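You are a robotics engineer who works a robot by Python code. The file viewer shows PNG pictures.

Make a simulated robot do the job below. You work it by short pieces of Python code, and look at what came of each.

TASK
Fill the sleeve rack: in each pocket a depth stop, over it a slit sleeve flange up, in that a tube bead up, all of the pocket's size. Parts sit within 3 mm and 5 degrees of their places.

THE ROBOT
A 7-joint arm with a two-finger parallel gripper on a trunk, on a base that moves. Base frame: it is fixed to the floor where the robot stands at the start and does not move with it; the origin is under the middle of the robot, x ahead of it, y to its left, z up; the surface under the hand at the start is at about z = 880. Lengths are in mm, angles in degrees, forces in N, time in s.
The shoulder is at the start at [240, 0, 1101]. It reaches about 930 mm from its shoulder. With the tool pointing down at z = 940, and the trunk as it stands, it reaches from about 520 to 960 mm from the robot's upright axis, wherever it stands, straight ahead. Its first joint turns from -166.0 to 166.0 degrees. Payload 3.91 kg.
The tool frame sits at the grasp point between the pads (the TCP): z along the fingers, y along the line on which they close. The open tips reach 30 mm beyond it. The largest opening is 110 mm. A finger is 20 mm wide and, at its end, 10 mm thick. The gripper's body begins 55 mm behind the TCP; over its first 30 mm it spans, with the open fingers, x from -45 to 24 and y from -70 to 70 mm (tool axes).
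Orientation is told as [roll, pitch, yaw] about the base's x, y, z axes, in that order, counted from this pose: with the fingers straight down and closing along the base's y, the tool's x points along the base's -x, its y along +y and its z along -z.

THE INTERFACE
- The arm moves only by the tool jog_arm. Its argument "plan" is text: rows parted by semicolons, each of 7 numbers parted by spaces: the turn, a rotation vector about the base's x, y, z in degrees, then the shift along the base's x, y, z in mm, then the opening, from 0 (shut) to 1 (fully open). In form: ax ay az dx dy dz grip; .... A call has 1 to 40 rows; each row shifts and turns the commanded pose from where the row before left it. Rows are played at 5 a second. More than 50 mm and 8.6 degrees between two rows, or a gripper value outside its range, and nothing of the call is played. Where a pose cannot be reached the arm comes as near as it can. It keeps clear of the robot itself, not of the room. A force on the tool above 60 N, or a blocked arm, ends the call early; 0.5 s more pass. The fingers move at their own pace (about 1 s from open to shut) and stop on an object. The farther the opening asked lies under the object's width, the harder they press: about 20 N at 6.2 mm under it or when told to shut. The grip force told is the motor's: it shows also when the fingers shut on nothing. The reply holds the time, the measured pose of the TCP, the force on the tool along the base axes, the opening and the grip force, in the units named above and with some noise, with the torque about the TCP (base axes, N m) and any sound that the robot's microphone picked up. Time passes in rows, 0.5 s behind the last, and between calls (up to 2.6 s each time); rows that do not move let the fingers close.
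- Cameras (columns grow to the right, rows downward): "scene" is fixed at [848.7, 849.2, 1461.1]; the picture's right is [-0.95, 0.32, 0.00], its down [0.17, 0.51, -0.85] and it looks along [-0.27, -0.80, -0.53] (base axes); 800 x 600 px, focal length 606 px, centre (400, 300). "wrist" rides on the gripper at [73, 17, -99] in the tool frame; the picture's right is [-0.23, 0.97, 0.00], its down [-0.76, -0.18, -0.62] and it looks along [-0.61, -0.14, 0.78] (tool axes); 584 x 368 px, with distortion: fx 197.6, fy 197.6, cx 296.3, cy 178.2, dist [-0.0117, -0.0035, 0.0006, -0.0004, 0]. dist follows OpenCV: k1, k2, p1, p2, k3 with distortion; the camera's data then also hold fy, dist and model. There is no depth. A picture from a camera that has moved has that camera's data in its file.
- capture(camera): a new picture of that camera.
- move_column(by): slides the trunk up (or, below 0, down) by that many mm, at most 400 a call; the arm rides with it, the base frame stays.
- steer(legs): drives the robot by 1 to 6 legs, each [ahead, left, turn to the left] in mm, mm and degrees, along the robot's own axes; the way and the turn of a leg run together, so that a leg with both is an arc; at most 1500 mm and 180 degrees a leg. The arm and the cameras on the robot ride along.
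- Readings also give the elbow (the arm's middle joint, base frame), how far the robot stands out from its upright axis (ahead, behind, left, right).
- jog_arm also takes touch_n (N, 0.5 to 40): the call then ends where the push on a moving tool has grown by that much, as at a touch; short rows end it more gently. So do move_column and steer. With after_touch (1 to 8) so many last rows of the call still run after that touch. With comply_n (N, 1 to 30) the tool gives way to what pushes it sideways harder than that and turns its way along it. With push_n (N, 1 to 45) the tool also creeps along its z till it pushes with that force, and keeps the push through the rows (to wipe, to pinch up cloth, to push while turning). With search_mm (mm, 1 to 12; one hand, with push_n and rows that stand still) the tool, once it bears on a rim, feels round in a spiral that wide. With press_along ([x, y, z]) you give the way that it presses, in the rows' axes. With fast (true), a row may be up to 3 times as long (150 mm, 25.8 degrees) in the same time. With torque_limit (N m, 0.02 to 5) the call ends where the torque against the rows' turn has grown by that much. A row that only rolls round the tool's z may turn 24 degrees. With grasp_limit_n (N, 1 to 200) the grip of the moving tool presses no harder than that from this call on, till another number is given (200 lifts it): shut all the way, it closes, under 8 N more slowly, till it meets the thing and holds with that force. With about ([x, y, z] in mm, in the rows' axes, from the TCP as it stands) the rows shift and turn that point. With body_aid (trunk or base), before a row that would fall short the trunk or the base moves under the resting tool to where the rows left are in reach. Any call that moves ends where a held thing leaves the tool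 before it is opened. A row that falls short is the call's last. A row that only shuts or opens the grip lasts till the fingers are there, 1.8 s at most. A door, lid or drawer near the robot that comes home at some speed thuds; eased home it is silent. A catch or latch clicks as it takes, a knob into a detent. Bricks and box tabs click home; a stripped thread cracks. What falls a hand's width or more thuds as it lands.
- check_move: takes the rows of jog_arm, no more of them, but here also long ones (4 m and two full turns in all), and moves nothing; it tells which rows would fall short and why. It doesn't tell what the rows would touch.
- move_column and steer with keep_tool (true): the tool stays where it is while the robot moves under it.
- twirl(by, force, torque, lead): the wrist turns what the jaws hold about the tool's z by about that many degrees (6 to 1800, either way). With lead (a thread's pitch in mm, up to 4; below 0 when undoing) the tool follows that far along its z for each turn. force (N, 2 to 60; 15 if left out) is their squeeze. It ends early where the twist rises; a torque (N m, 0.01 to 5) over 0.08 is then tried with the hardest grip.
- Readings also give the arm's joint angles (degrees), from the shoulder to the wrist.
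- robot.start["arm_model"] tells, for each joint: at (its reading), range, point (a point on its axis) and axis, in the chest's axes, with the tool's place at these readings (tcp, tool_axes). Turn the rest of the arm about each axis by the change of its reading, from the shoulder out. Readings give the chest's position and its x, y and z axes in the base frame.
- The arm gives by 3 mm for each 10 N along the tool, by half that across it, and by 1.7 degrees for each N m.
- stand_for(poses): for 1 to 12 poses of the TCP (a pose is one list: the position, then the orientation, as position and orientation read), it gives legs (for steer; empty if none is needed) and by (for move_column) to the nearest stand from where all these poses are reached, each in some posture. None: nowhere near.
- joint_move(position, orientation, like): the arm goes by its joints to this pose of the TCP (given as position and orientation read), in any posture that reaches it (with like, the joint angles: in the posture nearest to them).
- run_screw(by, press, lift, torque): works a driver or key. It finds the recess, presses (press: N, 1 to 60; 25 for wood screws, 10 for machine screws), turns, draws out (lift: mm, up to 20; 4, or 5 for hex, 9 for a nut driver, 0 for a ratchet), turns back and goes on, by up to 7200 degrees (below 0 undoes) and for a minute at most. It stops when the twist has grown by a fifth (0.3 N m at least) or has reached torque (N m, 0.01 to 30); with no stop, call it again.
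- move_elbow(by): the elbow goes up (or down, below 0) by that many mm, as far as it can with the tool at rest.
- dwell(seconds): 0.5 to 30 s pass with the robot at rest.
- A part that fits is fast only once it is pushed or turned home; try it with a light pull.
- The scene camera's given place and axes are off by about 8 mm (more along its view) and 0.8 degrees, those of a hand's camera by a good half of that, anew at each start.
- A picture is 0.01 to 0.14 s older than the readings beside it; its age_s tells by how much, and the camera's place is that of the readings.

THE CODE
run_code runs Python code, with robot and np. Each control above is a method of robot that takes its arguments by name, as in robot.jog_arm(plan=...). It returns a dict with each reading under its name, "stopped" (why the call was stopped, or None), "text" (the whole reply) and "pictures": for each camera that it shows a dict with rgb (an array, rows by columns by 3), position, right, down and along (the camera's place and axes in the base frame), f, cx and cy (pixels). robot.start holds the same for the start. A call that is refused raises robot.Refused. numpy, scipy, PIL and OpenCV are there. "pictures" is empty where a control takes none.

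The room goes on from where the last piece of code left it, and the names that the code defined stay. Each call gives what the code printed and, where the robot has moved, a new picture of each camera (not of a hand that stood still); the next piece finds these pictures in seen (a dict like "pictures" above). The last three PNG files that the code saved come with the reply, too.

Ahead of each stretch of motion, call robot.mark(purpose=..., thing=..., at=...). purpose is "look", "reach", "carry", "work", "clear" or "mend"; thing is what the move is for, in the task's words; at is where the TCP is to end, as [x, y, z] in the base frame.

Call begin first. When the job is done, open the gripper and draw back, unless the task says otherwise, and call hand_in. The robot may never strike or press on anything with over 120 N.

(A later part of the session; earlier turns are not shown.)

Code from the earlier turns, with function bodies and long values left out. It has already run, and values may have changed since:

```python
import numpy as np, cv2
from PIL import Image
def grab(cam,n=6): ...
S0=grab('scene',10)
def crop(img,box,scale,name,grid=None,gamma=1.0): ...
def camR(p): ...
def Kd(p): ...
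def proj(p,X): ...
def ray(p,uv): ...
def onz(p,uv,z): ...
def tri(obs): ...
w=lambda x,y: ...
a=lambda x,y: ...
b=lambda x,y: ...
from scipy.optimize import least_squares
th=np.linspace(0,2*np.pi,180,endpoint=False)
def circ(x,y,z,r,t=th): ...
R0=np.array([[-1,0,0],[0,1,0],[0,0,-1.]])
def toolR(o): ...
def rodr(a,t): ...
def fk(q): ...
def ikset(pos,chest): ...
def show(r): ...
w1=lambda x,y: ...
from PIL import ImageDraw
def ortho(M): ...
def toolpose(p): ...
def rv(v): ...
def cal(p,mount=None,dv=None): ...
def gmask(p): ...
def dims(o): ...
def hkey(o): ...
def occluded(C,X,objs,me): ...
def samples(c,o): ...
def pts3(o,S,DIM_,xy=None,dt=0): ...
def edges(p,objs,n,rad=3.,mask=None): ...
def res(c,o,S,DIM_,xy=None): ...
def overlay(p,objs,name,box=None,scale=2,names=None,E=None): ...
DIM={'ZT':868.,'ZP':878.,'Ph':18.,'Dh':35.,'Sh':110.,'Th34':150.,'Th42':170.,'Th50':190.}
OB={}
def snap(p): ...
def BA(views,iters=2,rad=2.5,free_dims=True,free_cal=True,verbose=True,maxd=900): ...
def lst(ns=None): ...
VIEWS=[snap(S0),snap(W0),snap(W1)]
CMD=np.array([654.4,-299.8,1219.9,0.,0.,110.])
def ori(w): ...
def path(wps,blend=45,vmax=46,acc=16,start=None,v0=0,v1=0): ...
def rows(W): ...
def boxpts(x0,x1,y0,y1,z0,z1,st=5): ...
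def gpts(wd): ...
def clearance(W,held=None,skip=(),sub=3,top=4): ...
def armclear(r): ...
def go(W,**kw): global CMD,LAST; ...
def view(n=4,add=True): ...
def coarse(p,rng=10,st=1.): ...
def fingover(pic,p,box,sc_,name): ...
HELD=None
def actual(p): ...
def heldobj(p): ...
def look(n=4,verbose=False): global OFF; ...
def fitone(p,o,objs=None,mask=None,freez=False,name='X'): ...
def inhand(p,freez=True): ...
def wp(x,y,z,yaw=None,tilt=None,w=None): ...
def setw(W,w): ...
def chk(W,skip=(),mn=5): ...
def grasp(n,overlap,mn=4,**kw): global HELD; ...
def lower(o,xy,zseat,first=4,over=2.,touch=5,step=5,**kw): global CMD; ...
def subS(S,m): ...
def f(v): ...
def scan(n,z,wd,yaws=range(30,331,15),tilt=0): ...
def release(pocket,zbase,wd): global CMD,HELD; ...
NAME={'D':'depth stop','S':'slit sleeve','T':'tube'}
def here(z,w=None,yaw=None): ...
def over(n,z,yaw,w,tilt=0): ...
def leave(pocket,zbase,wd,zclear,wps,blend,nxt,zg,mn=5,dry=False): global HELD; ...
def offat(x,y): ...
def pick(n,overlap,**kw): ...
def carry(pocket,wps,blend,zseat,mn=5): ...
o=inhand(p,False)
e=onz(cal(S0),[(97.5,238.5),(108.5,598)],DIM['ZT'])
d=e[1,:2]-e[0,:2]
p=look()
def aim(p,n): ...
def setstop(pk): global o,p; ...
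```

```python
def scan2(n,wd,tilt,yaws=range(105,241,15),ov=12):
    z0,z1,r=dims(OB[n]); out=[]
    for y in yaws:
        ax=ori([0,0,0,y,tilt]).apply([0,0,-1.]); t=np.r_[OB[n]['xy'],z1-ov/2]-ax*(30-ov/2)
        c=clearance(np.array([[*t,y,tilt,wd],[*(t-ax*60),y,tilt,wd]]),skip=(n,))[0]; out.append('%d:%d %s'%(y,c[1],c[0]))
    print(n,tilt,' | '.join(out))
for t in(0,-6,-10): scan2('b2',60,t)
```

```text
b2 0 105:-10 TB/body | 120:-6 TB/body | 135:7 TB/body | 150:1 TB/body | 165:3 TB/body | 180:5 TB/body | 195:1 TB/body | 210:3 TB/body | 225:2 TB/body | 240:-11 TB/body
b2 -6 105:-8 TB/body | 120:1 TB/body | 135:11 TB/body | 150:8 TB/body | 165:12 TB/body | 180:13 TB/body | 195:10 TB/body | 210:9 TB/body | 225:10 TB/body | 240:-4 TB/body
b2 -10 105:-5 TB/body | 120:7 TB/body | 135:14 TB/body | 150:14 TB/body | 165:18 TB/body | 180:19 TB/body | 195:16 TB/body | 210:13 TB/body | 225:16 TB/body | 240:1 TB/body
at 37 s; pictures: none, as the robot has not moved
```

```python
def over(n,z,yaw,w,tilt=0):
    x,y=OB[n]['xy']; f=offat(x,y); R_=ori([0,0,0,yaw,tilt])
    e=R_.as_matrix()@R0@HELD[2] if HELD else R_.apply([0,0,-24.])
    return [x-f[0]-e[0],y-f[1]-e[1],z,yaw,tilt,w]
def scenecheck(ns):
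    S=grab('scene',3); c=cal(S)
    for n in ns:
        o=OB[n]; ob=dict(o,base=dims(o)[0],xy=OB[o['placed']]['xy'].copy()); z=ob['base']
        for rad in(3,2):
            E=edges(S,{k:v for k,v in dict(OB,**{n:ob}).items() if k==n or v.get('placed')!=o['placed']},n,rad)
            if E is None: break
            E=subS(E,E['fr']==1); rt=np.array(c['right'][:2])
            q=least_squares(lambda v:res(c,dict(ob,base=v[0]),E,DIM,OB[o['placed']]['xy']+rt*v[1]),[ob['base'],0],loss='cauchy',f_scale=.4); ob['base']=q.x[0]
        if E is not None: print(n,'height over seat %.1f, side %.1f, n %d mad %.2f'%(q.x[0]-z,q.x[1],len(q.fun),np.median(np.abs(q.fun))))
    return S
a1=over('b2',1075,170,60,-8); a1[0]+=10
leave('Y2','ZP',54,965,[[755,130,1050,153,-2,60],a1,over('b2',962,170,60,-8)],[50,45],'b2',931,mn=8)
p=look(); aim(p,'b2'); S1=scenecheck(['r1','r2','y2']); crop(S1['rgb'],(200,330,500,600),3.5,'a.png')
```

```text
17 rows [('y2/fing', 10.3, 0.0), ('TB/body', 20.1, 17.0), ('b2/fing', 20.8, 17.0), ('R2/fing', 31.7, 0.0)] every row is in reach
t 38.7 cmd [739.44  72.84 965.   150.     0.  ] err [-0.64  0.16  1.3 ] [-0.2, 0.1, 150.2] F [-0.6, -0.1, 0.1] T [-0.01, -0.03, -0.01] w 53.6 0.0 | elbow [474.3, 311.3, 1239.2] chest z 1161.3 arm (220, 'TC')  {"joints allow a turn about the tool's z of": [190.0, -150.0]}
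t 41.9 cmd [772.9  449.55 962.   170.    -8.  ] err [ 0.6  -0.95 -0.1 ] [-0.1, -8.1, 170.2] F [-0.6, -0.3, 0.9] T [0.0, 0.01, -0.03] w 60.8 0.1 | elbow [462.8, 319.1, 1198.9] chest z 1161.3 arm (129, 'TB')  {"joints allow a turn about the tool's z of": [140.0, -200.0]}
campose [-0.19 -1.61 -0.63] [ -0.1   -8.14 170.12]
off [ 0.34 -0.69 -0.25] rpy [ -0.13  -8.14 170.16] dv [ 0.13  0.59  0.11  0.03  0.02 -0.  ] n 159 mad 0.25 mount [ 4.11  2.04 -4.64 -0.35 -0.03 -0.43]
b2 model [765.72 449.67] this view [765.7  449.37] 75 mad 0.35
r1 height over seat -3.2, side 0.9, n 8 mad 0.46
r2 height over seat 1.2, side 0.8, n 32 mad 0.50
y2 height over seat -3.4, side 1.4, n 39 mad 0.89
at 42 s; pictures: scene, wrist, a.png
```

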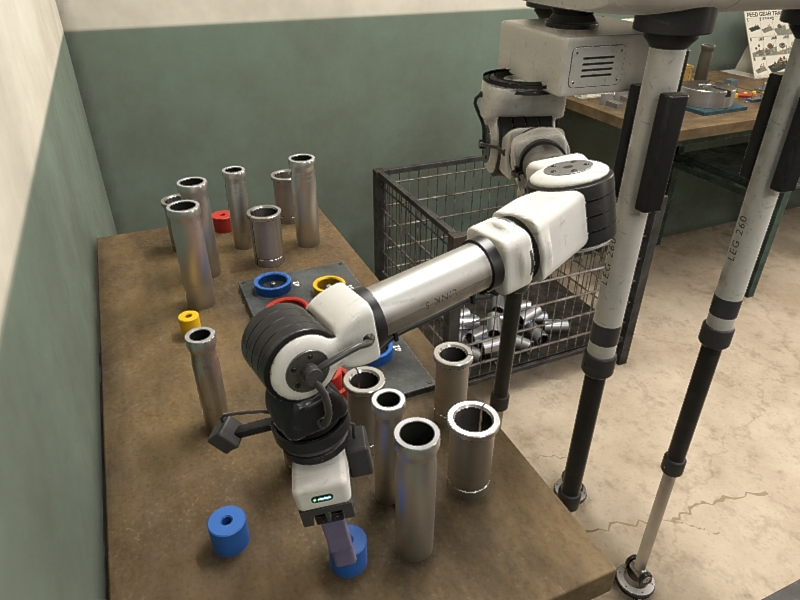

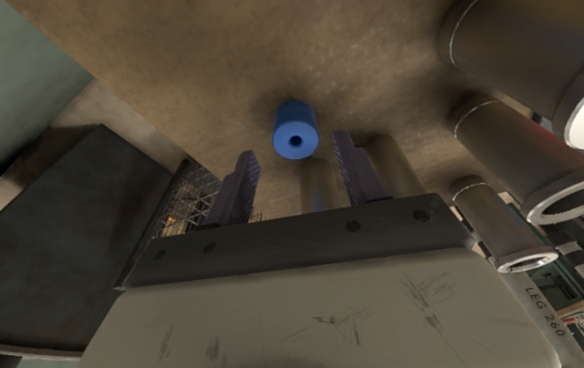

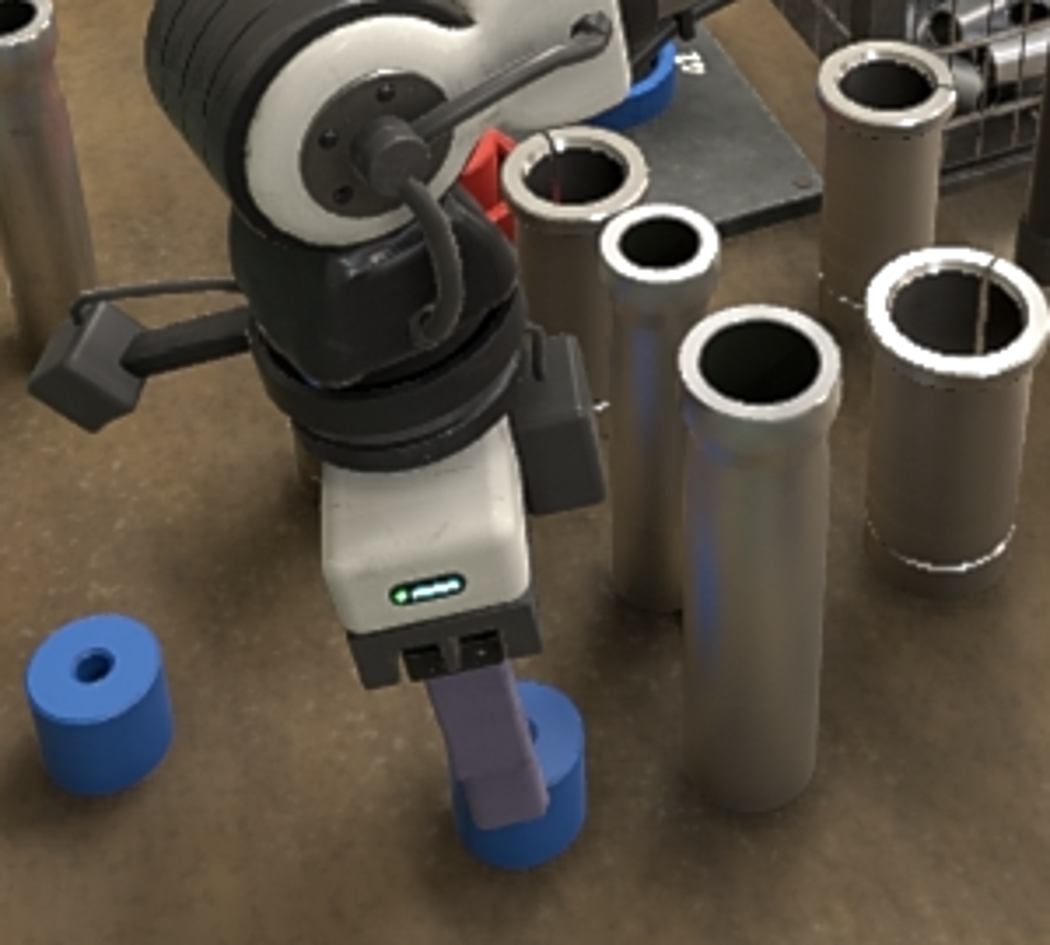

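```python
pick('b2',12.5)
h=here(1075); h[0]+=8
carry('B2',[h,[770,320,1075,170,-8,0],over('B2',1030,170,0,-8),over('B2',967,170,0,-8)],[40,60,35],DIM['ZP'])
r=setstop('B2')
```

```text
4 rows [('b2/fing', 8.9, 2.3), ('TB/body', 15.7, 4.0), ('TA/body', 30.6, 4.0), ('TA/fing', 42.0, 4.0)] every row is in reach
t 44.0 cmd [768.62 449.49 931.14 170.    -8.  ] err [ 0.78 -0.19  0.56] [-0.1, -8.0, 170.1] F [0.1, -0.4, 0.8] T [0.0, 0.0, 0.0] w 40.1 20.2 | elbow [462.0, 323.2, 1181.8] chest z 1161.3 arm (101, 'TB')  {"joints allow a turn about the tool's z of": [140.0, -200.0]}
15 rows [('B2/part', 7.2, 15.0), ('TB/body', 15.7, 0.0), ('SB/part', 19.1, 9.0), ('SA/part', 24.3, 8.3)] every row is in reach
t 47.4 cmd [646.06 115.85 967.   170.    -8.  ] err [ 1.24 -0.75 -1.  ] [-0.1, -8.0, 170.1] F [0.0, -0.5, -1.0] T [-0.01, 0.0, 0.01] w 40.1 19.6 | elbow [398.4, 329.5, 1242.4] chest z 1161.4 arm (215, 'SC')  {"joints allow a turn about the tool's z of": [200.0, -110.0]}
campose [-0.06  0.15  0.78] [ -0.13  -8.14 169.96]
off [ 0.7  -0.32 -0.36] rpy [ -0.07  -8.09 170.  ] dv [ 0.1  -0.02 -0.25 -0.04  0.03 -0.02] n 321 mad 0.25 mount [ 4.19  2.07 -4.64 -0.34 -0.02 -0.44]
in hand (tool) [ 3.64 -0.04 51.26] expected [ 3.86  0.   51.23] n 52 mad 0.27
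[643.21 116.26] [642.91 115.76] [643.06 115.83]
shift [-0.23 -0.46]
t 49.1 cmd [645.83 115.39 940.05 170.    -8.  ] err [ 0.77 -0.49  2.25] [-0.1, -8.0, 170.1] F [0.5, 0.6, 3.9] T [0.01, 0.03, 0.0] w 40.1 20.0 | elbow [403.4, 333.2, 1228.8] chest z 1161.6 arm (196, 'SC')  {"joints allow a turn about the tool's z of": [200.0, -140.0]}
above seat -0.2
at 49 s; pictures: scene, wrist
```

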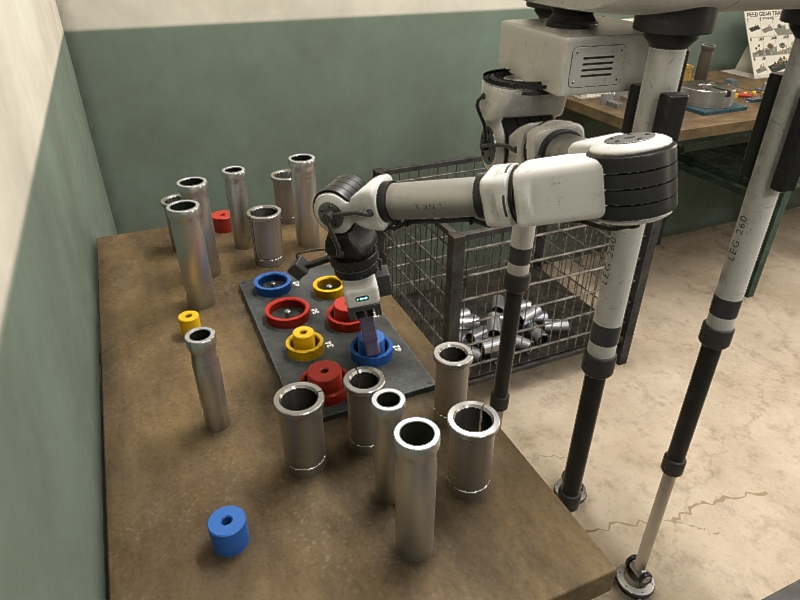

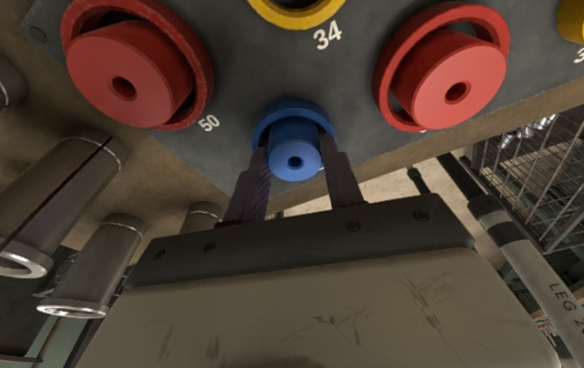

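```python
S1=scenecheck(['r2','y2'])
leave('B2','ZP',60,966,[[675,150,1045,163,-6,60],over('b1',1050,125,60),over('b1',962,125,60)],[50,50],'b1',930,mn=8)
p=look(); aim(p,'b1'); pick('b1',13)
carry('B1',[[CMD[0]-3,CMD[1]-5,1062,125,0,0],[795,230,1065,120,0,0],over('B1',1000,100,0),over('B1',966,100,0)],[45,60,25],DIM['ZP'])
r=setstop('B1')
```

```text
r2 height over seat 0.9, side -0.0, n 44 mad 0.21
y2 height over seat 0.8, side -0.6, n 44 mad 0.18
16 rows [('b2/fing', 9.7, 0.0), ('b1/fing', 20.8, 16.0), ('R2/fing', 27.1, 0.0), ('SA/fing', 27.5, 8.7)] every row is in reach
t 50.7 cmd [645.83 115.39 966.   170.    -8.  ] err [-0.43 -0.09  1.4 ] [-0.2, -7.9, 170.0] F [1.1, 0.5, -0.4] T [0.0, -0.03, -0.01] w 59.6 0.0 | elbow [393.3, 332.7, 1241.9] chest z 1161.4 arm (215, 'SC')  {"joints allow a turn about the tool's z of": [200.0, -110.0]}
t 53.7 cmd [881.22 388.16 962.   125.     0.  ] err [-0.22  0.94  0.8 ] [-0.1, -0.1, 125.0] F [-0.8, -0.3, 0.1] T [0.03, -0.02, 0.02] w 59.6 0.0 | elbow [530.3, 287.6, 1173.2] chest z 1161.4 arm (145, 'TA')  {"joints allow a turn about the tool's z of": [100.0, -240.0]}
campose [-0.35 -0.34  0.14] [  0.02  -0.04 124.99]
off [-0.56  0.46  0.33] rpy [ -0.1   -0.04 125.  ] dv [-0.27  0.16 -0.14  0.01 -0.07  0.01] n 163 mad 0.25 mount [ 4.18  2.13 -4.66 -0.35 -0.01 -0.45]
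b1 model [883.82 384.28] this view [883.81 384.2 ] 72 mad 0.24
4 rows [('b1/fing', 9.7, 2.3), ('SA/body', 45.9, 4.0), ('SA/fing', 56.9, 4.0), ('wall/', 64.3, 4.0)] every row is in reach
t 55.7 cmd [884.37 383.74 930.4  125.     0.  ] err [-0.87  0.06 -0.6 ] [0.0, -0.1, 125.1] F [-0.2, 0.4, -0.1] T [-0.01, -0.02, 0.05] w 39.6 20.6 | elbow [534.3, 288.4, 1158.7] chest z 1161.4 arm (122, 'TA')  {"joints allow a turn about the tool's z of": [100.0, -240.0]}
18 rows [('B1/part', 6.4, 18.0), ('SA/part', 23.9, 6.3), ('B1/fing', 27.5, 18.0), ('TG/body', 41.1, 16.0)] every row is in reach
t 59.7 cmd [ 758.58 -137.22  966.    100.      0.  ] err [-0.28  1.02  2.1 ] [0.2, 0.1, 100.0] F [-0.1, -0.6, -0.9] T [-0.01, 0.0, 0.01] w 39.6 20.1 | elbow [627.3, 198.8, 1212.7] chest z 1161.8 arm (146, 'TG')  {"joints allow a turn about the tool's z of": [160.0, -180.0]}
campose [ 0.7   0.16 -0.17] [  0.23   0.16 100.02]
off [ 0.11 -0.23  0.05] rpy [  0.25   0.17 100.  ] dv [-0.1  -0.82 -0.92 -0.04  0.02 -0.01] n 198 mad 0.13 mount [ 4.15  2.22 -4.65 -0.36 -0.   -0.45]
in hand (tool) [-0.46 -0.18 51.06] expected [ 0.    0.   51.06] n 48 mad 0.25
[ 758.6  -137.15] [ 758.92 -137.28] [ 759.05 -137.34]
shift [ 0.39 -0.16]
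t 61.4 cmd [ 758.97 -137.38  939.62  100.      0.  ] err [ 0.23 -0.72  3.58] [0.1, 0.1, 100.1] F [0.1, -0.3, 6.5] T [0.06, 0.0, 0.01] w 39.6 20.2 | elbow [630.6, 195.6, 1200.0] chest z 1163.3 arm (130, 'TG')  {"joints allow a turn about the tool's z of": [160.0, -180.0]}
above seat 0.7
at 61 s; pictures: scene, wrist
```

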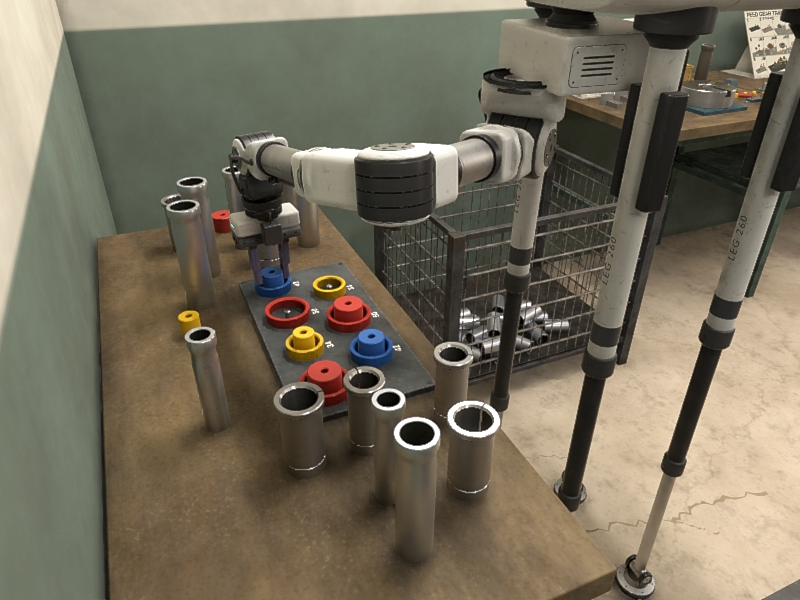

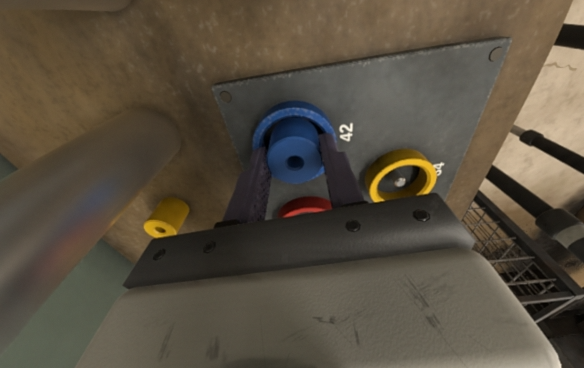

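```python
S1=scenecheck(['r1','r2','y2','b2'])
leave('B1','ZP',60,965,[[775,-90,985,80,0,56],[830,-40,985,48,0,54],over('y1',962,42,54)],[30,35],'y1',930,mn=8)
p=look(); aim(p,'y1'); pick('y1',13)
carry('Y1',[here(1000),[800,-50,1000,45,0,0],over('Y1',995,55,0),over('Y1',966,55,0)],[35,50,20],DIM['ZP'])
r=setstop('Y1')
```

```text
r1 height over seat 0.6, side 0.1, n 44 mad 0.20
r2 height over seat 1.0, side 0.4, n 44 mad 0.16
y2 height over seat 0.6, side -0.3, n 44 mad 0.27
b2 height over seat 0.7, side 0.2, n 44 mad 0.13
14 rows [('b1/fing', 9.9, 0.0), ('TG/body', 16.1, 11.7), ('y1/fing', 20.7, 13.7), ('TG/cam', 27.6, 14.0)] every row is in reach
t 63.5 cmd [ 758.97 -137.38  965.    100.      0.  ] err [ 0.43  0.38 -0.4 ] [0.2, 0.1, 100.0] F [0.0, -0.2, 0.5] T [0.03, 0.0, -0.02] w 59.6 0.0 | elbow [630.9, 199.3, 1212.0] chest z 1162.7 arm (145, 'TG')  {"joints allow a turn about the tool's z of": [160.0, -180.0]}
t 66.1 cmd [908.88 -51.17 962.    42.     0.  ] err [-0.58 -1.13 -0.3 ] [0.0, 0.0, 41.7] F [0.5, 1.4, 0.4] T [-0.02, -0.02, 0.0] w 53.7 0.1 | elbow [641.2, 189.6, 1184.6] chest z 1162.8 arm (123, 'TG')  {"joints allow a turn about the tool's z of": [80.0, -260.0]}
campose [ 0.06 -1.7   0.44] [ 0.05  0.03 41.71]
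off [-0.2  -0.76  0.25] rpy [ 0.    0.05 41.76] dv [ 0.06  0.66  0.17 -0.04  0.01  0.05] n 139 mad 0.13 mount [ 4.17  2.36 -4.64 -0.36  0.   -0.46]
y1 model [908.84 -51.59] this view [908.74 -51.62] 75 mad 0.12
4 rows [('y1/fing', 10.3, 4.0), ('TG/cam', 27.4, 0.0), ('TG/body', 27.9, 0.0), ('TG/fing', 43.1, 0.0)] every row is in reach
t 68.1 cmd [908.94 -50.87 930.64  42.     0.  ] err [-1.04 -0.13  0.06] [-0.1, 0.0, 41.8] F [0.5, 0.4, 0.3] T [0.0, -0.02, -0.03] w 31.9 20.0 | elbow [638.9, 188.5, 1173.4] chest z 1162.8 arm (99, 'TG')  {"joints allow a turn about the tool's z of": [80.0, -260.0]}
10 rows [('Y1/part', 6.3, 10.0), ('TG/body', 10.7, 3.7), ('Y1/fing', 27.3, 10.0), ('TG/cam', 27.6, 0.0)] every row is in reach
t 70.6 cmd [662.24 -93.21 966.    55.     0.  ] err [-1.24 -0.39  0.4 ] [-0.2, 0.1, 54.9] F [0.5, -0.2, -0.2] T [0.03, 0.01, 0.0] w 31.8 19.4 | elbow [576.9, 255.8, 1212.5] chest z 1162.6 arm (222, 'SC')  {"joints allow a turn about the tool's z of": [130.0, -220.0]}
campose [-0.9  -3.22  0.17] [-0.21  0.15 54.91]
off [-0.88 -1.58  0.24] rpy [-0.19  0.14 54.87] dv [ 0.19  0.22 -0.05 -0.    0.02 -0.04] n 264 mad 0.25 mount [ 4.12  2.37 -4.63 -0.37 -0.   -0.46]
in hand (tool) [ 0.51  0.18 51.  ] expected [ 0.  0. 51.] n 45 mad 0.13
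[660.98 -95.3 ] [662.13 -93.54] [662.08 -93.44]
shift [1.12 1.81]
t 72.3 cmd [663.36 -91.4  939.39  55.     0.  ] err [-0.66 -1.5   2.91] [-0.3, 0.2, 54.9] F [-1.1, -2.4, 9.4] T [-0.01, 0.02, 0.01] w 31.8 19.8 | elbow [576.6, 255.6, 1201.5] chest z 1161.5 arm (209, 'SC')  {"joints allow a turn about the tool's z of": [120.0, -210.0]}
above seat -0.1
at 72 s; pictures: scene, wrist
```

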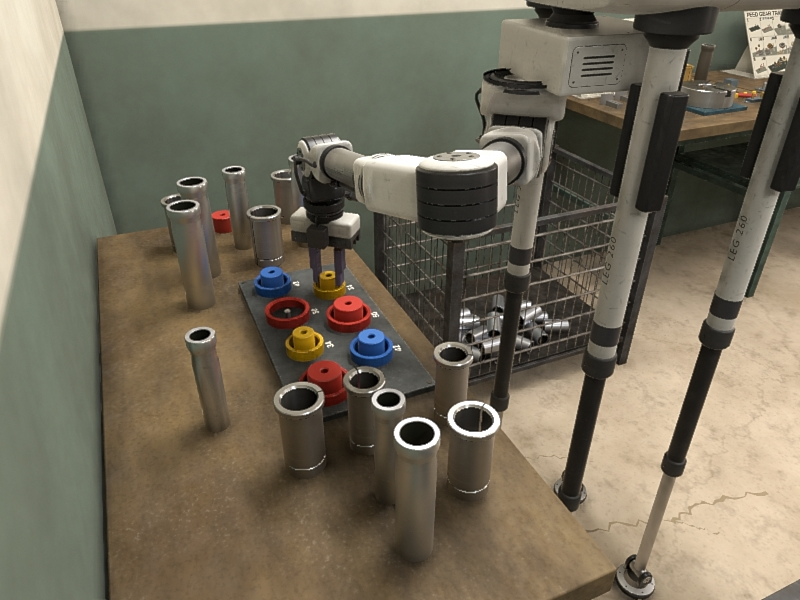

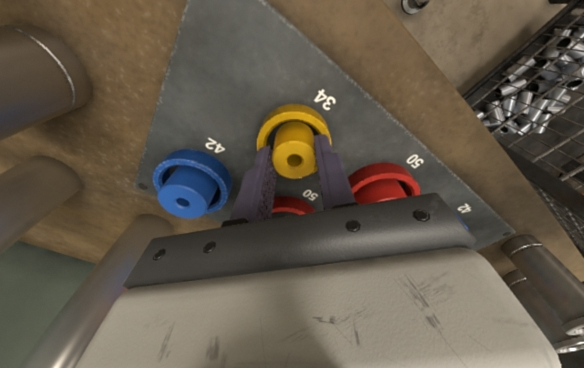

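```python
leave('Y1','ZP',54,965,[[680,-150,1110,55,0,68],over('r3',1120,55,68),over('r3',965,55,68)],[60,45],'r3',930,mn=10)
p=look(); aim(p,'r3'); lst(); overlay(p,p['objs'],'b.png',None,2); S1=scenecheck(['y1','b1']); crop(S1['rgb'],(130,60,430,320),3.8,'a.png')
```

```text
20 rows [('y1/fing', 10.5, 0.0), ('r3/fing', 23.3, 20.0), ('TE/body', 23.4, 18.3), ('B1/fing', 34.6, 0.0)] every row is in reach
t 74.4 cmd [663.36 -91.4  965.    55.     0.  ] err [-0.36  0.6   2.  ] [-0.2, 0.1, 54.8] F [0.2, -0.3, -0.2] T [0.01, 0.01, 0.01] w 53.5 0.1 | elbow [570.4, 258.7, 1213.0] chest z 1162.4 arm (223, 'SC')  {"joints allow a turn about the tool's z of": [120.0, -220.0]}
t 78.2 cmd [ 821.75 -458.18  965.     55.      0.  ] err [ 0.05  0.88 -1.2 ] [-0.1, 0.1, 54.8] F [-0.2, 0.3, -0.3] T [0.02, 0.03, -0.01] w 66.9 0.1 | elbow [691.2, -120.9, 1196.1] chest z 1162.4 arm (128, 'TE')  {"joints allow a turn about the tool's z of": [120.0, -230.0]}
campose [ 0.35  0.23 -0.42] [-0.1   0.04 54.92]
off [-0.2   0.14 -1.25] rpy [-0.11  0.12 54.91] dv [-0.4  -0.41 -0.44 -0.05  0.02  0.05] n 285 mad 0.25 mount [ 4.06  2.35 -4.63 -0.37 -0.01 -0.44]
r3 model [ 821.79 -458.2 ] this view [ 821.78 -458.17] 73 mad 0.13
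SA 782.7 296.4; SB 699.9 286.8; SC 575.2 271.8; SD 600.9 392.5; SE 747.2 -271.5; SF 672.5 -466.8; SG 895.1 -387.3; TA 696.6 376.4; TB 692.1 453.4; TC 883.4 187.4; TD 655.8 -329.0; TE 789.4 -358.3; TF 869.9 -257.2; TG 888.0 -146.0; y1 662.1 -93.5; y2 739.9 73.8; r1 651.5 10.8; r2 728.9 177.7; r3 821.8 -458.2; b1 759.0 -137.3; b2 642.9 115.8; B1 758.8 -137.3; Y1 662.2 -93.5; R1 749.0 -32.6; R2 652.5 11.1; Y2 739.3 72.0; B2 642.9 115.7; R3 729.6 176.5
y1 height over seat 0.2, side -0.3, n 44 mad 0.13
b1 height over seat 0.3, side 0.2, n 44 mad 0.20
at 78 s; pictures: scene, wrist, b.png, a.png
```

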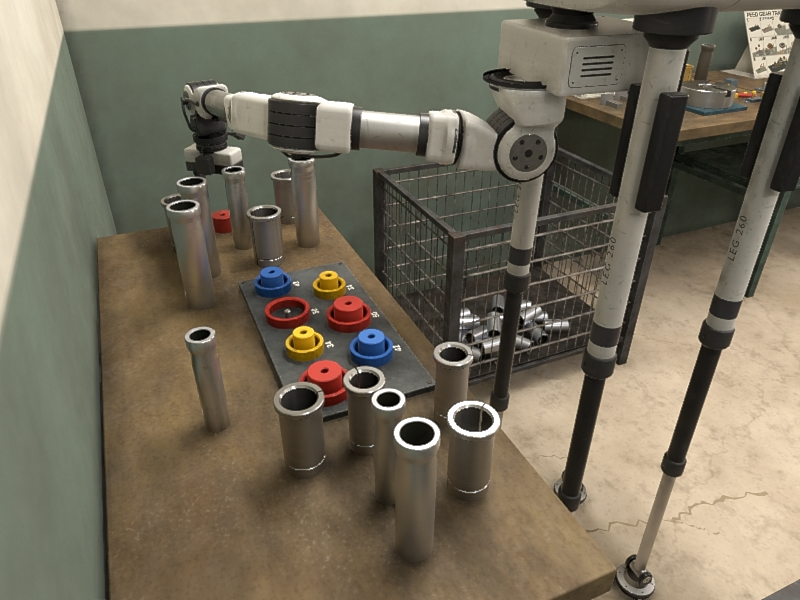

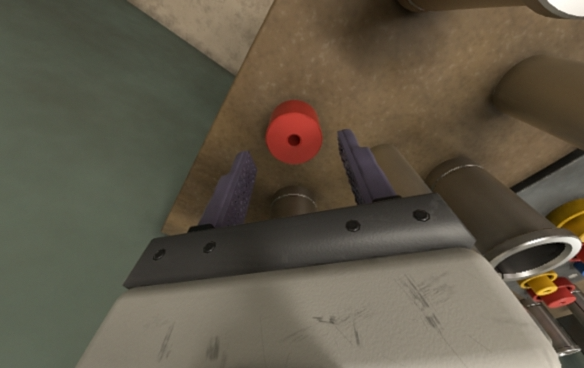

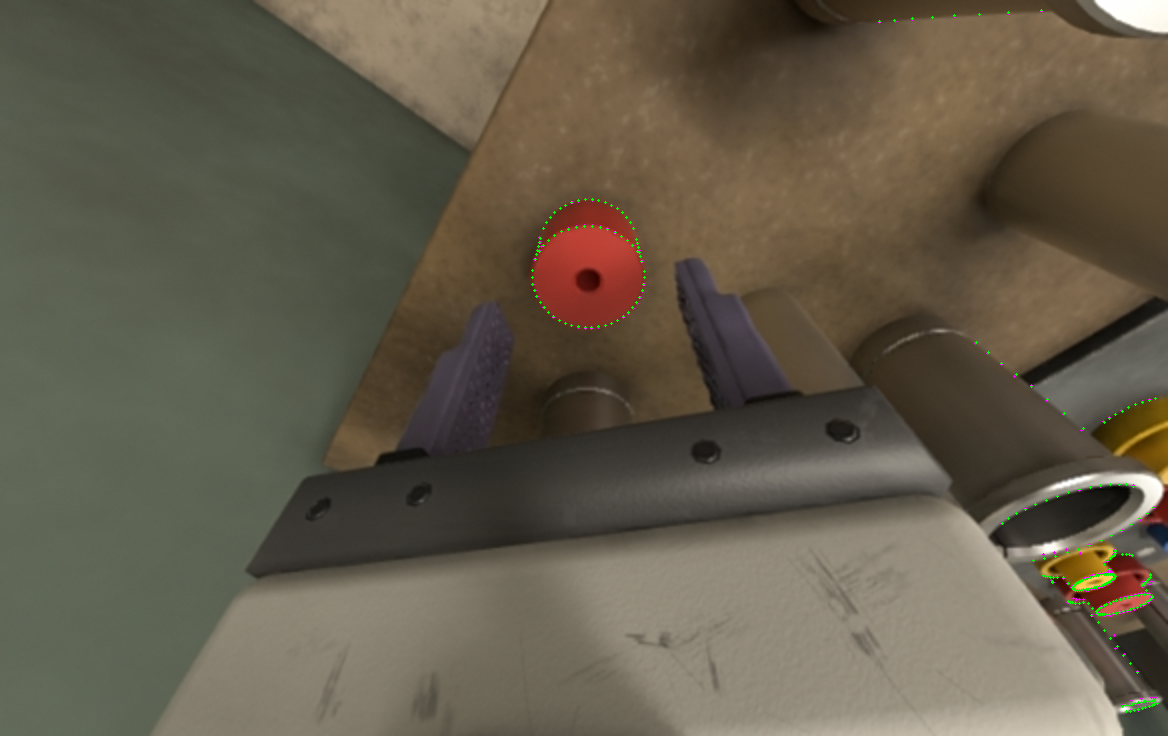

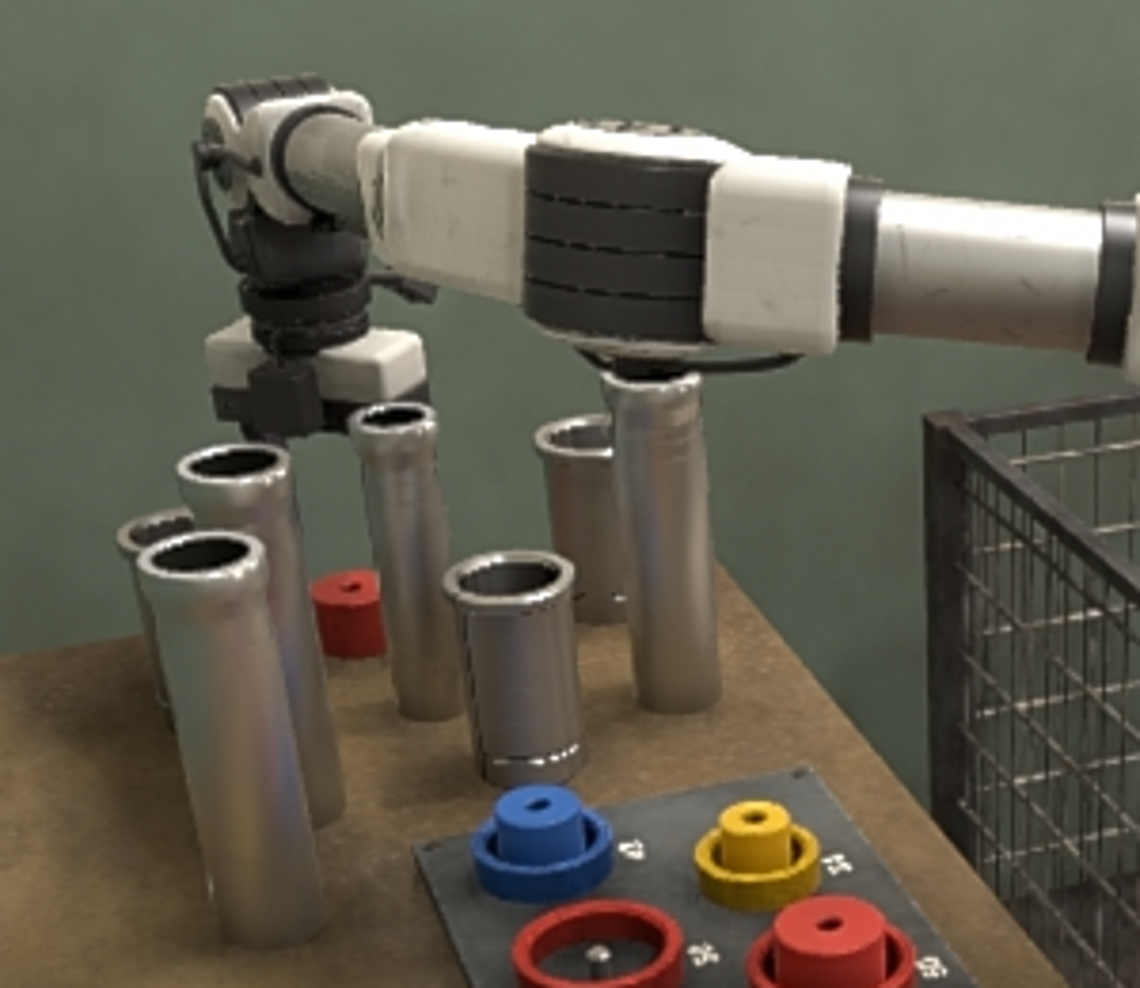

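```python
pick('r3',13)
carry('R1',[here(1130),[775,-260,1130,58,0,0],over('R1',1030,65,0),over('R1',966,65,0)],[45,60,35],DIM['ZP'])
r=setstop('R1')
```

```text
4 rows [('r3/fing', 9.8, 4.0), ('SG/body', 21.1, 4.0), ('TE/body', 23.7, 0.0), ('TE/fing', 39.2, 0.0)] every row is in reach
t 80.7 cmd [ 821.98 -458.31  932.2    55.      0.  ] err [0.12 0.31 0.2 ] [-0.1, 0.1, 54.8] F [-0.1, 0.3, -0.7] T [0.02, 0.0, 0.0] w 47.7 19.3 | elbow [689.7, -124.0, 1180.5] chest z 1162.4 arm (100, 'TE')  {"joints allow a turn about the tool's z of": [120.0, -230.0]}
18 rows [('R1/part', 6.2, 18.0), ('SG/body', 21.1, 0.0), ('TE/body', 23.8, 0.0), ('R1/fing', 27.3, 18.0)] every row is in reach
t 84.7 cmd [749.19 -32.42 966.    65.     0.  ] err [-0.49 -0.78 -1.  ] [0.1, -0.1, 64.8] F [0.2, -0.3, -0.5] T [0.02, 0.0, -0.02] w 47.7 19.6 | elbow [553.8, 272.1, 1216.1] chest z 1162.2 arm (184, 'TG')  {"joints allow a turn about the tool's z of": [120.0, -230.0]}
campose [-1.44 -0.9  -0.52] [ 0.1  -0.08 64.84]
off [-1.14 -1.3  -0.87] rpy [ 0.07 -0.05 64.84] dv [-0.17 -0.46 -0.11 -0.05 -0.01  0.02] n 355 mad 0.25 mount [ 4.08  2.34 -4.63 -0.38 -0.01 -0.44]
in hand (tool) [ 0.45  0.42 51.07] expected [ 0.    0.   51.07] n 52 mad 0.14
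[747.44 -33.88] [749.  -32.6] [749.22 -32.84]
shift [1.67 1.16]
t 86.4 cmd [750.86 -31.26 940.62  65.     0.  ] err [-1.76 -0.34  3.98] [-0.1, 0.0, 64.9] F [-3.3, -0.4, 8.9] T [-0.09, 0.13, 0.01] w 47.7 20.2 | elbow [559.9, 272.3, 1202.9] chest z 1161.6 arm (173, 'TG')  {"joints allow a turn about the tool's z of": [120.0, -230.0]}
above seat 2.1
at 86 s; pictures: scene, wrist
```

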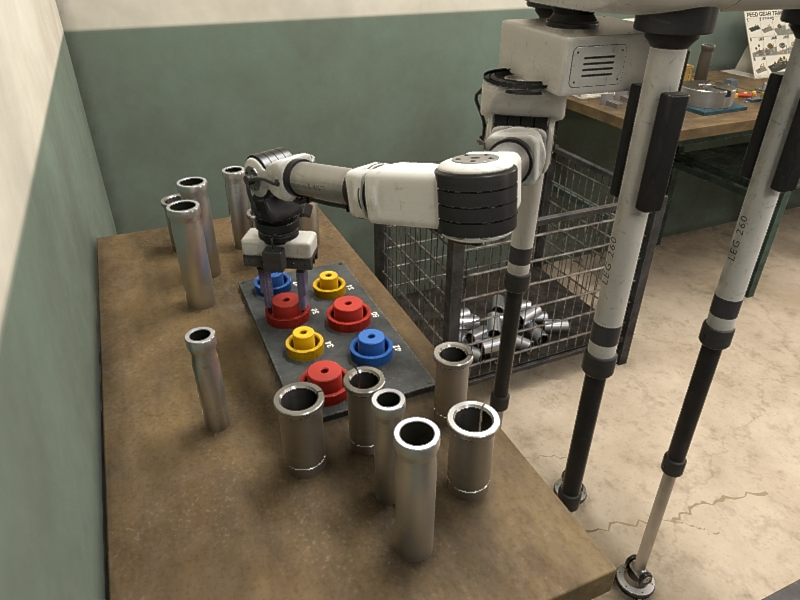

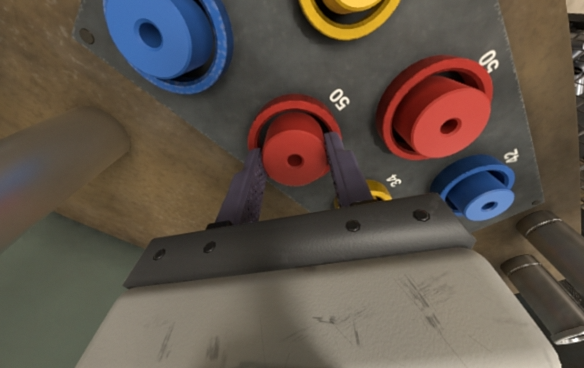

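```python
scan('SE',999,86,range(45,130,10))
leave('R1','ZP',68,965,[[749,-70,1050,68,0,84],over('SE',1060,75,86),over('SE',1038,75,86)],[45,15],'SE',999,mn=8)
p=look(); aim(p,'SE'); S1=scenecheck(['r3','r1','y1','b1']); overlay(p,p['objs'],'b.png',None,2.2)
```

```text
SE 45:12 55:13 65:18 75:21 85:22 95:19 105:19 115:21 125:21
13 rows [('r3/fing', 8.8, 0.0), ('SE/fing', 21.5, 13.0), ('R2/fing', 25.8, 0.0), ('TF/fing', 35.4, 11.0)] every row is in reach
t 89.0 cmd [750.86 -31.26 965.    65.     0.  ] err [-0.36 -0.04  0.5 ] [-0.1, 0.0, 64.9] F [0.4, 1.0, -0.7] T [0.0, 0.0, 0.0] w 67.5 0.1 | elbow [552.9, 268.8, 1210.4] chest z 1160.9 arm (182, 'TG')  {"joints allow a turn about the tool's z of": [120.0, -230.0]}
t 91.4 cmd [ 747.65 -271.08 1038.     75.      0.  ] err [-0.65 -0.02 -0.6 ] [-0.1, 0.2, 75.1] F [0.3, 0.3, 0.5] T [0.02, 0.01, 0.0] w 86.5 0.0 | elbow [678.0, 81.0, 1266.0] chest z 1160.9 arm (193, 'TD')  {"joints allow a turn about the tool's z of": [150.0, -200.0]}
campose [-0.54 -1.45 -0.73] [-0.04  0.19 75.08]
off [-0.52 -1.   -0.33] rpy [-0.07  0.16 75.11] dv [ 0.08 -0.26  0.34  0.03 -0.01  0.02] n 276 mad 0.25 mount [ 4.12  2.37 -4.62 -0.37 -0.   -0.44]
SE model [ 747.24 -271.45] this view [ 747.27 -271.45] 58 mad 0.23
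r3 height over seat 0.3, side -0.3, n 45 mad 0.30
r1 height over seat 0.6, side 0.1, n 44 mad 0.15
y1 height over seat 0.1, side -0.2, n 44 mad 0.12
b1 height over seat 0.3, side 0.2, n 44 mad 0.24
at 91 s; pictures: scene, wrist, b.png
```

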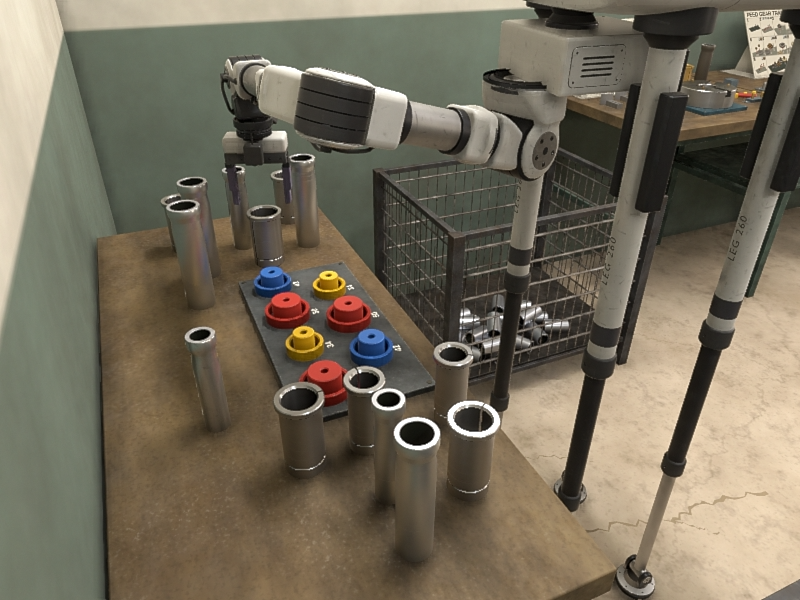

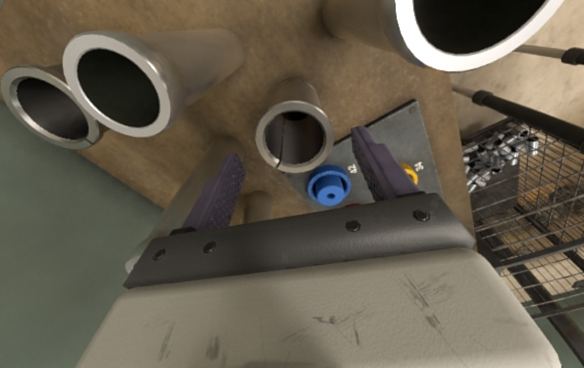

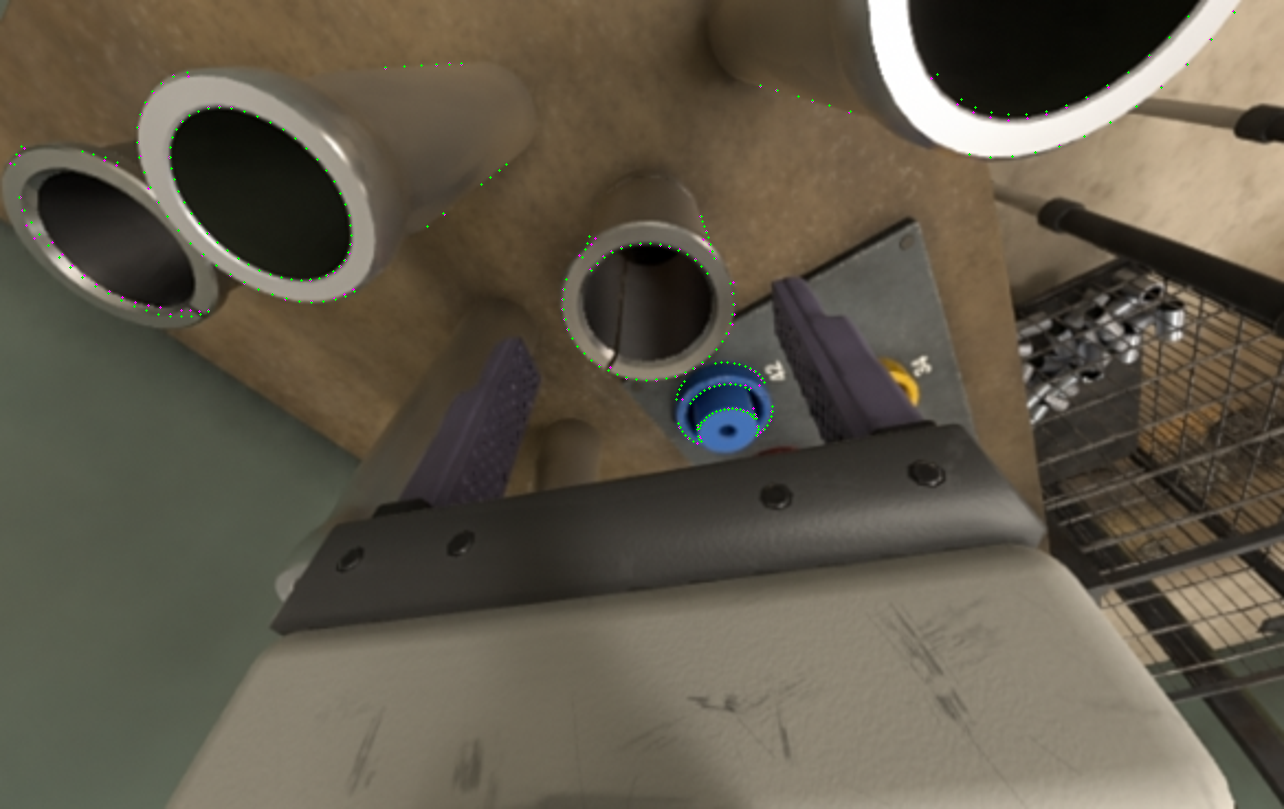

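```python
pick('SE',20)
G0=grab('wrist',4)
zh=DIM['ZP']+35+10+HELD[1]
carry('R1',[here(1075),over('R1',1075,75,0),over('R1',zh,75,0)],[35,15],DIM['ZP'])
p=look(); o=inhand(p,False); print(o,OB['R1']['xy'],OB['r3']['xy'])
S1=grab('scene',4); print(fitone(S1,o))
def ringover(pic,cs_,box,sc_,gamma=1):
    c=cal(pic); im=Image.fromarray((255*(np.clip(pic['rgb'],0,255)/255)**gamma).astype(np.uint8)).crop(box); im=im.resize((int(im.width*sc_),int(im.height*sc_)),Image.BICUBIC); d=ImageDraw.Draw(im)
    for (xy,z,r_,col) in cs_:
        for x,y in (proj(c,circ(*xy,z,r_,th[::4]))-box[:2])*sc_: d.ellipse([x-1,y-1,x+1,y+1],fill=col)
    return im
def side(ims,name):
    W_=sum(i.width for i in ims); im=Image.new('RGB',(W_,max(i.height for i in ims))); x=0
    for i in ims: im.paste(i,(x,0)); x+=i.width
    im.save(name)
cs_=[(o['xy'],o['base'],28,(0,255,0)),(o['xy'],o['base']+12,30,(0,255,255))]
side([ringover(dict(p,rgb=G0['rgb']),[],(235,60,365,230),5.5),ringover(p,cs_,(235,60,365,230),5.5)],'a.png')
ringover(S1,cs_,(240,200,340,335),8).save('b.png')
```

```text
4 rows [('SE/fing', 9.7, 2.0), ('TD/cam', 21.5, 4.0), ('TE/body', 27.5, 4.0), ('TD/body', 31.2, 2.3)] every row is in reach
t 93.8 cmd [ 747.79 -270.45  999.22   75.      0.  ] err [-0.29 -0.75 -0.52] [-0.1, 0.2, 75.1] F [-1.4, -0.2, -0.3] T [-0.04, -0.09, -0.02] w 67.7 20.0 | elbow [682.3, 83.6, 1248.3] chest z 1160.9 arm (158, 'TD')  {"joints allow a turn about the tool's z of": [150.0, -200.0]}
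10 rows [('r3/part', 12.0, 10.0), ('TD/cam', 21.5, 0.0), ('TE/body', 27.5, 0.0), ('R1/part', 27.8, 10.0)] every row is in reach
t 96.2 cmd [ 749.33  -31.78 1055.52   75.      0.  ] err [ 0.87  0.58 -1.02] [0.0, 0.1, 75.0] F [-0.2, 0.2, -7.9] T [0.0, 0.02, 0.01] w 67.7 19.6 | elbow [545.8, 266.8, 1255.7] chest z 1160.8 arm (244, 'TG')  {"joints allow a turn about the tool's z of": [130.0, -220.0]}
campose [ 0.03 -1.79 -0.86] [ 0.12  0.24 75.05]
off [ 0.07 -0.55 -0.92] rpy [ 0.07  0.17 75.  ] dv [-0.38  0.06  0.02  0.    0.01 -0.03] n 349 mad 0.13 mount [ 4.11  2.43 -4.62 -0.37 -0.   -0.44]
in hand (tool) [ -0.23   0.39 119.06] expected [  0.     0.   119.06] n 46 mad 0.22
{'kind': 'S', 'size': 50, 'xy': array([748.86, -32.3 ]), 'base': 935.5362626345394, 'n': 46, 'mad': 0.2153192036889947} [748.97 -32.63] [749.  -32.6]
{'kind': 'S', 'size': 50, 'xy': array([749.26, -32.27]), 'base': 935.5362655194422, 'n': 62, 'mad': 0.24680295021199308}
at 96 s; pictures: scene, wrist, a.png, b.png
```

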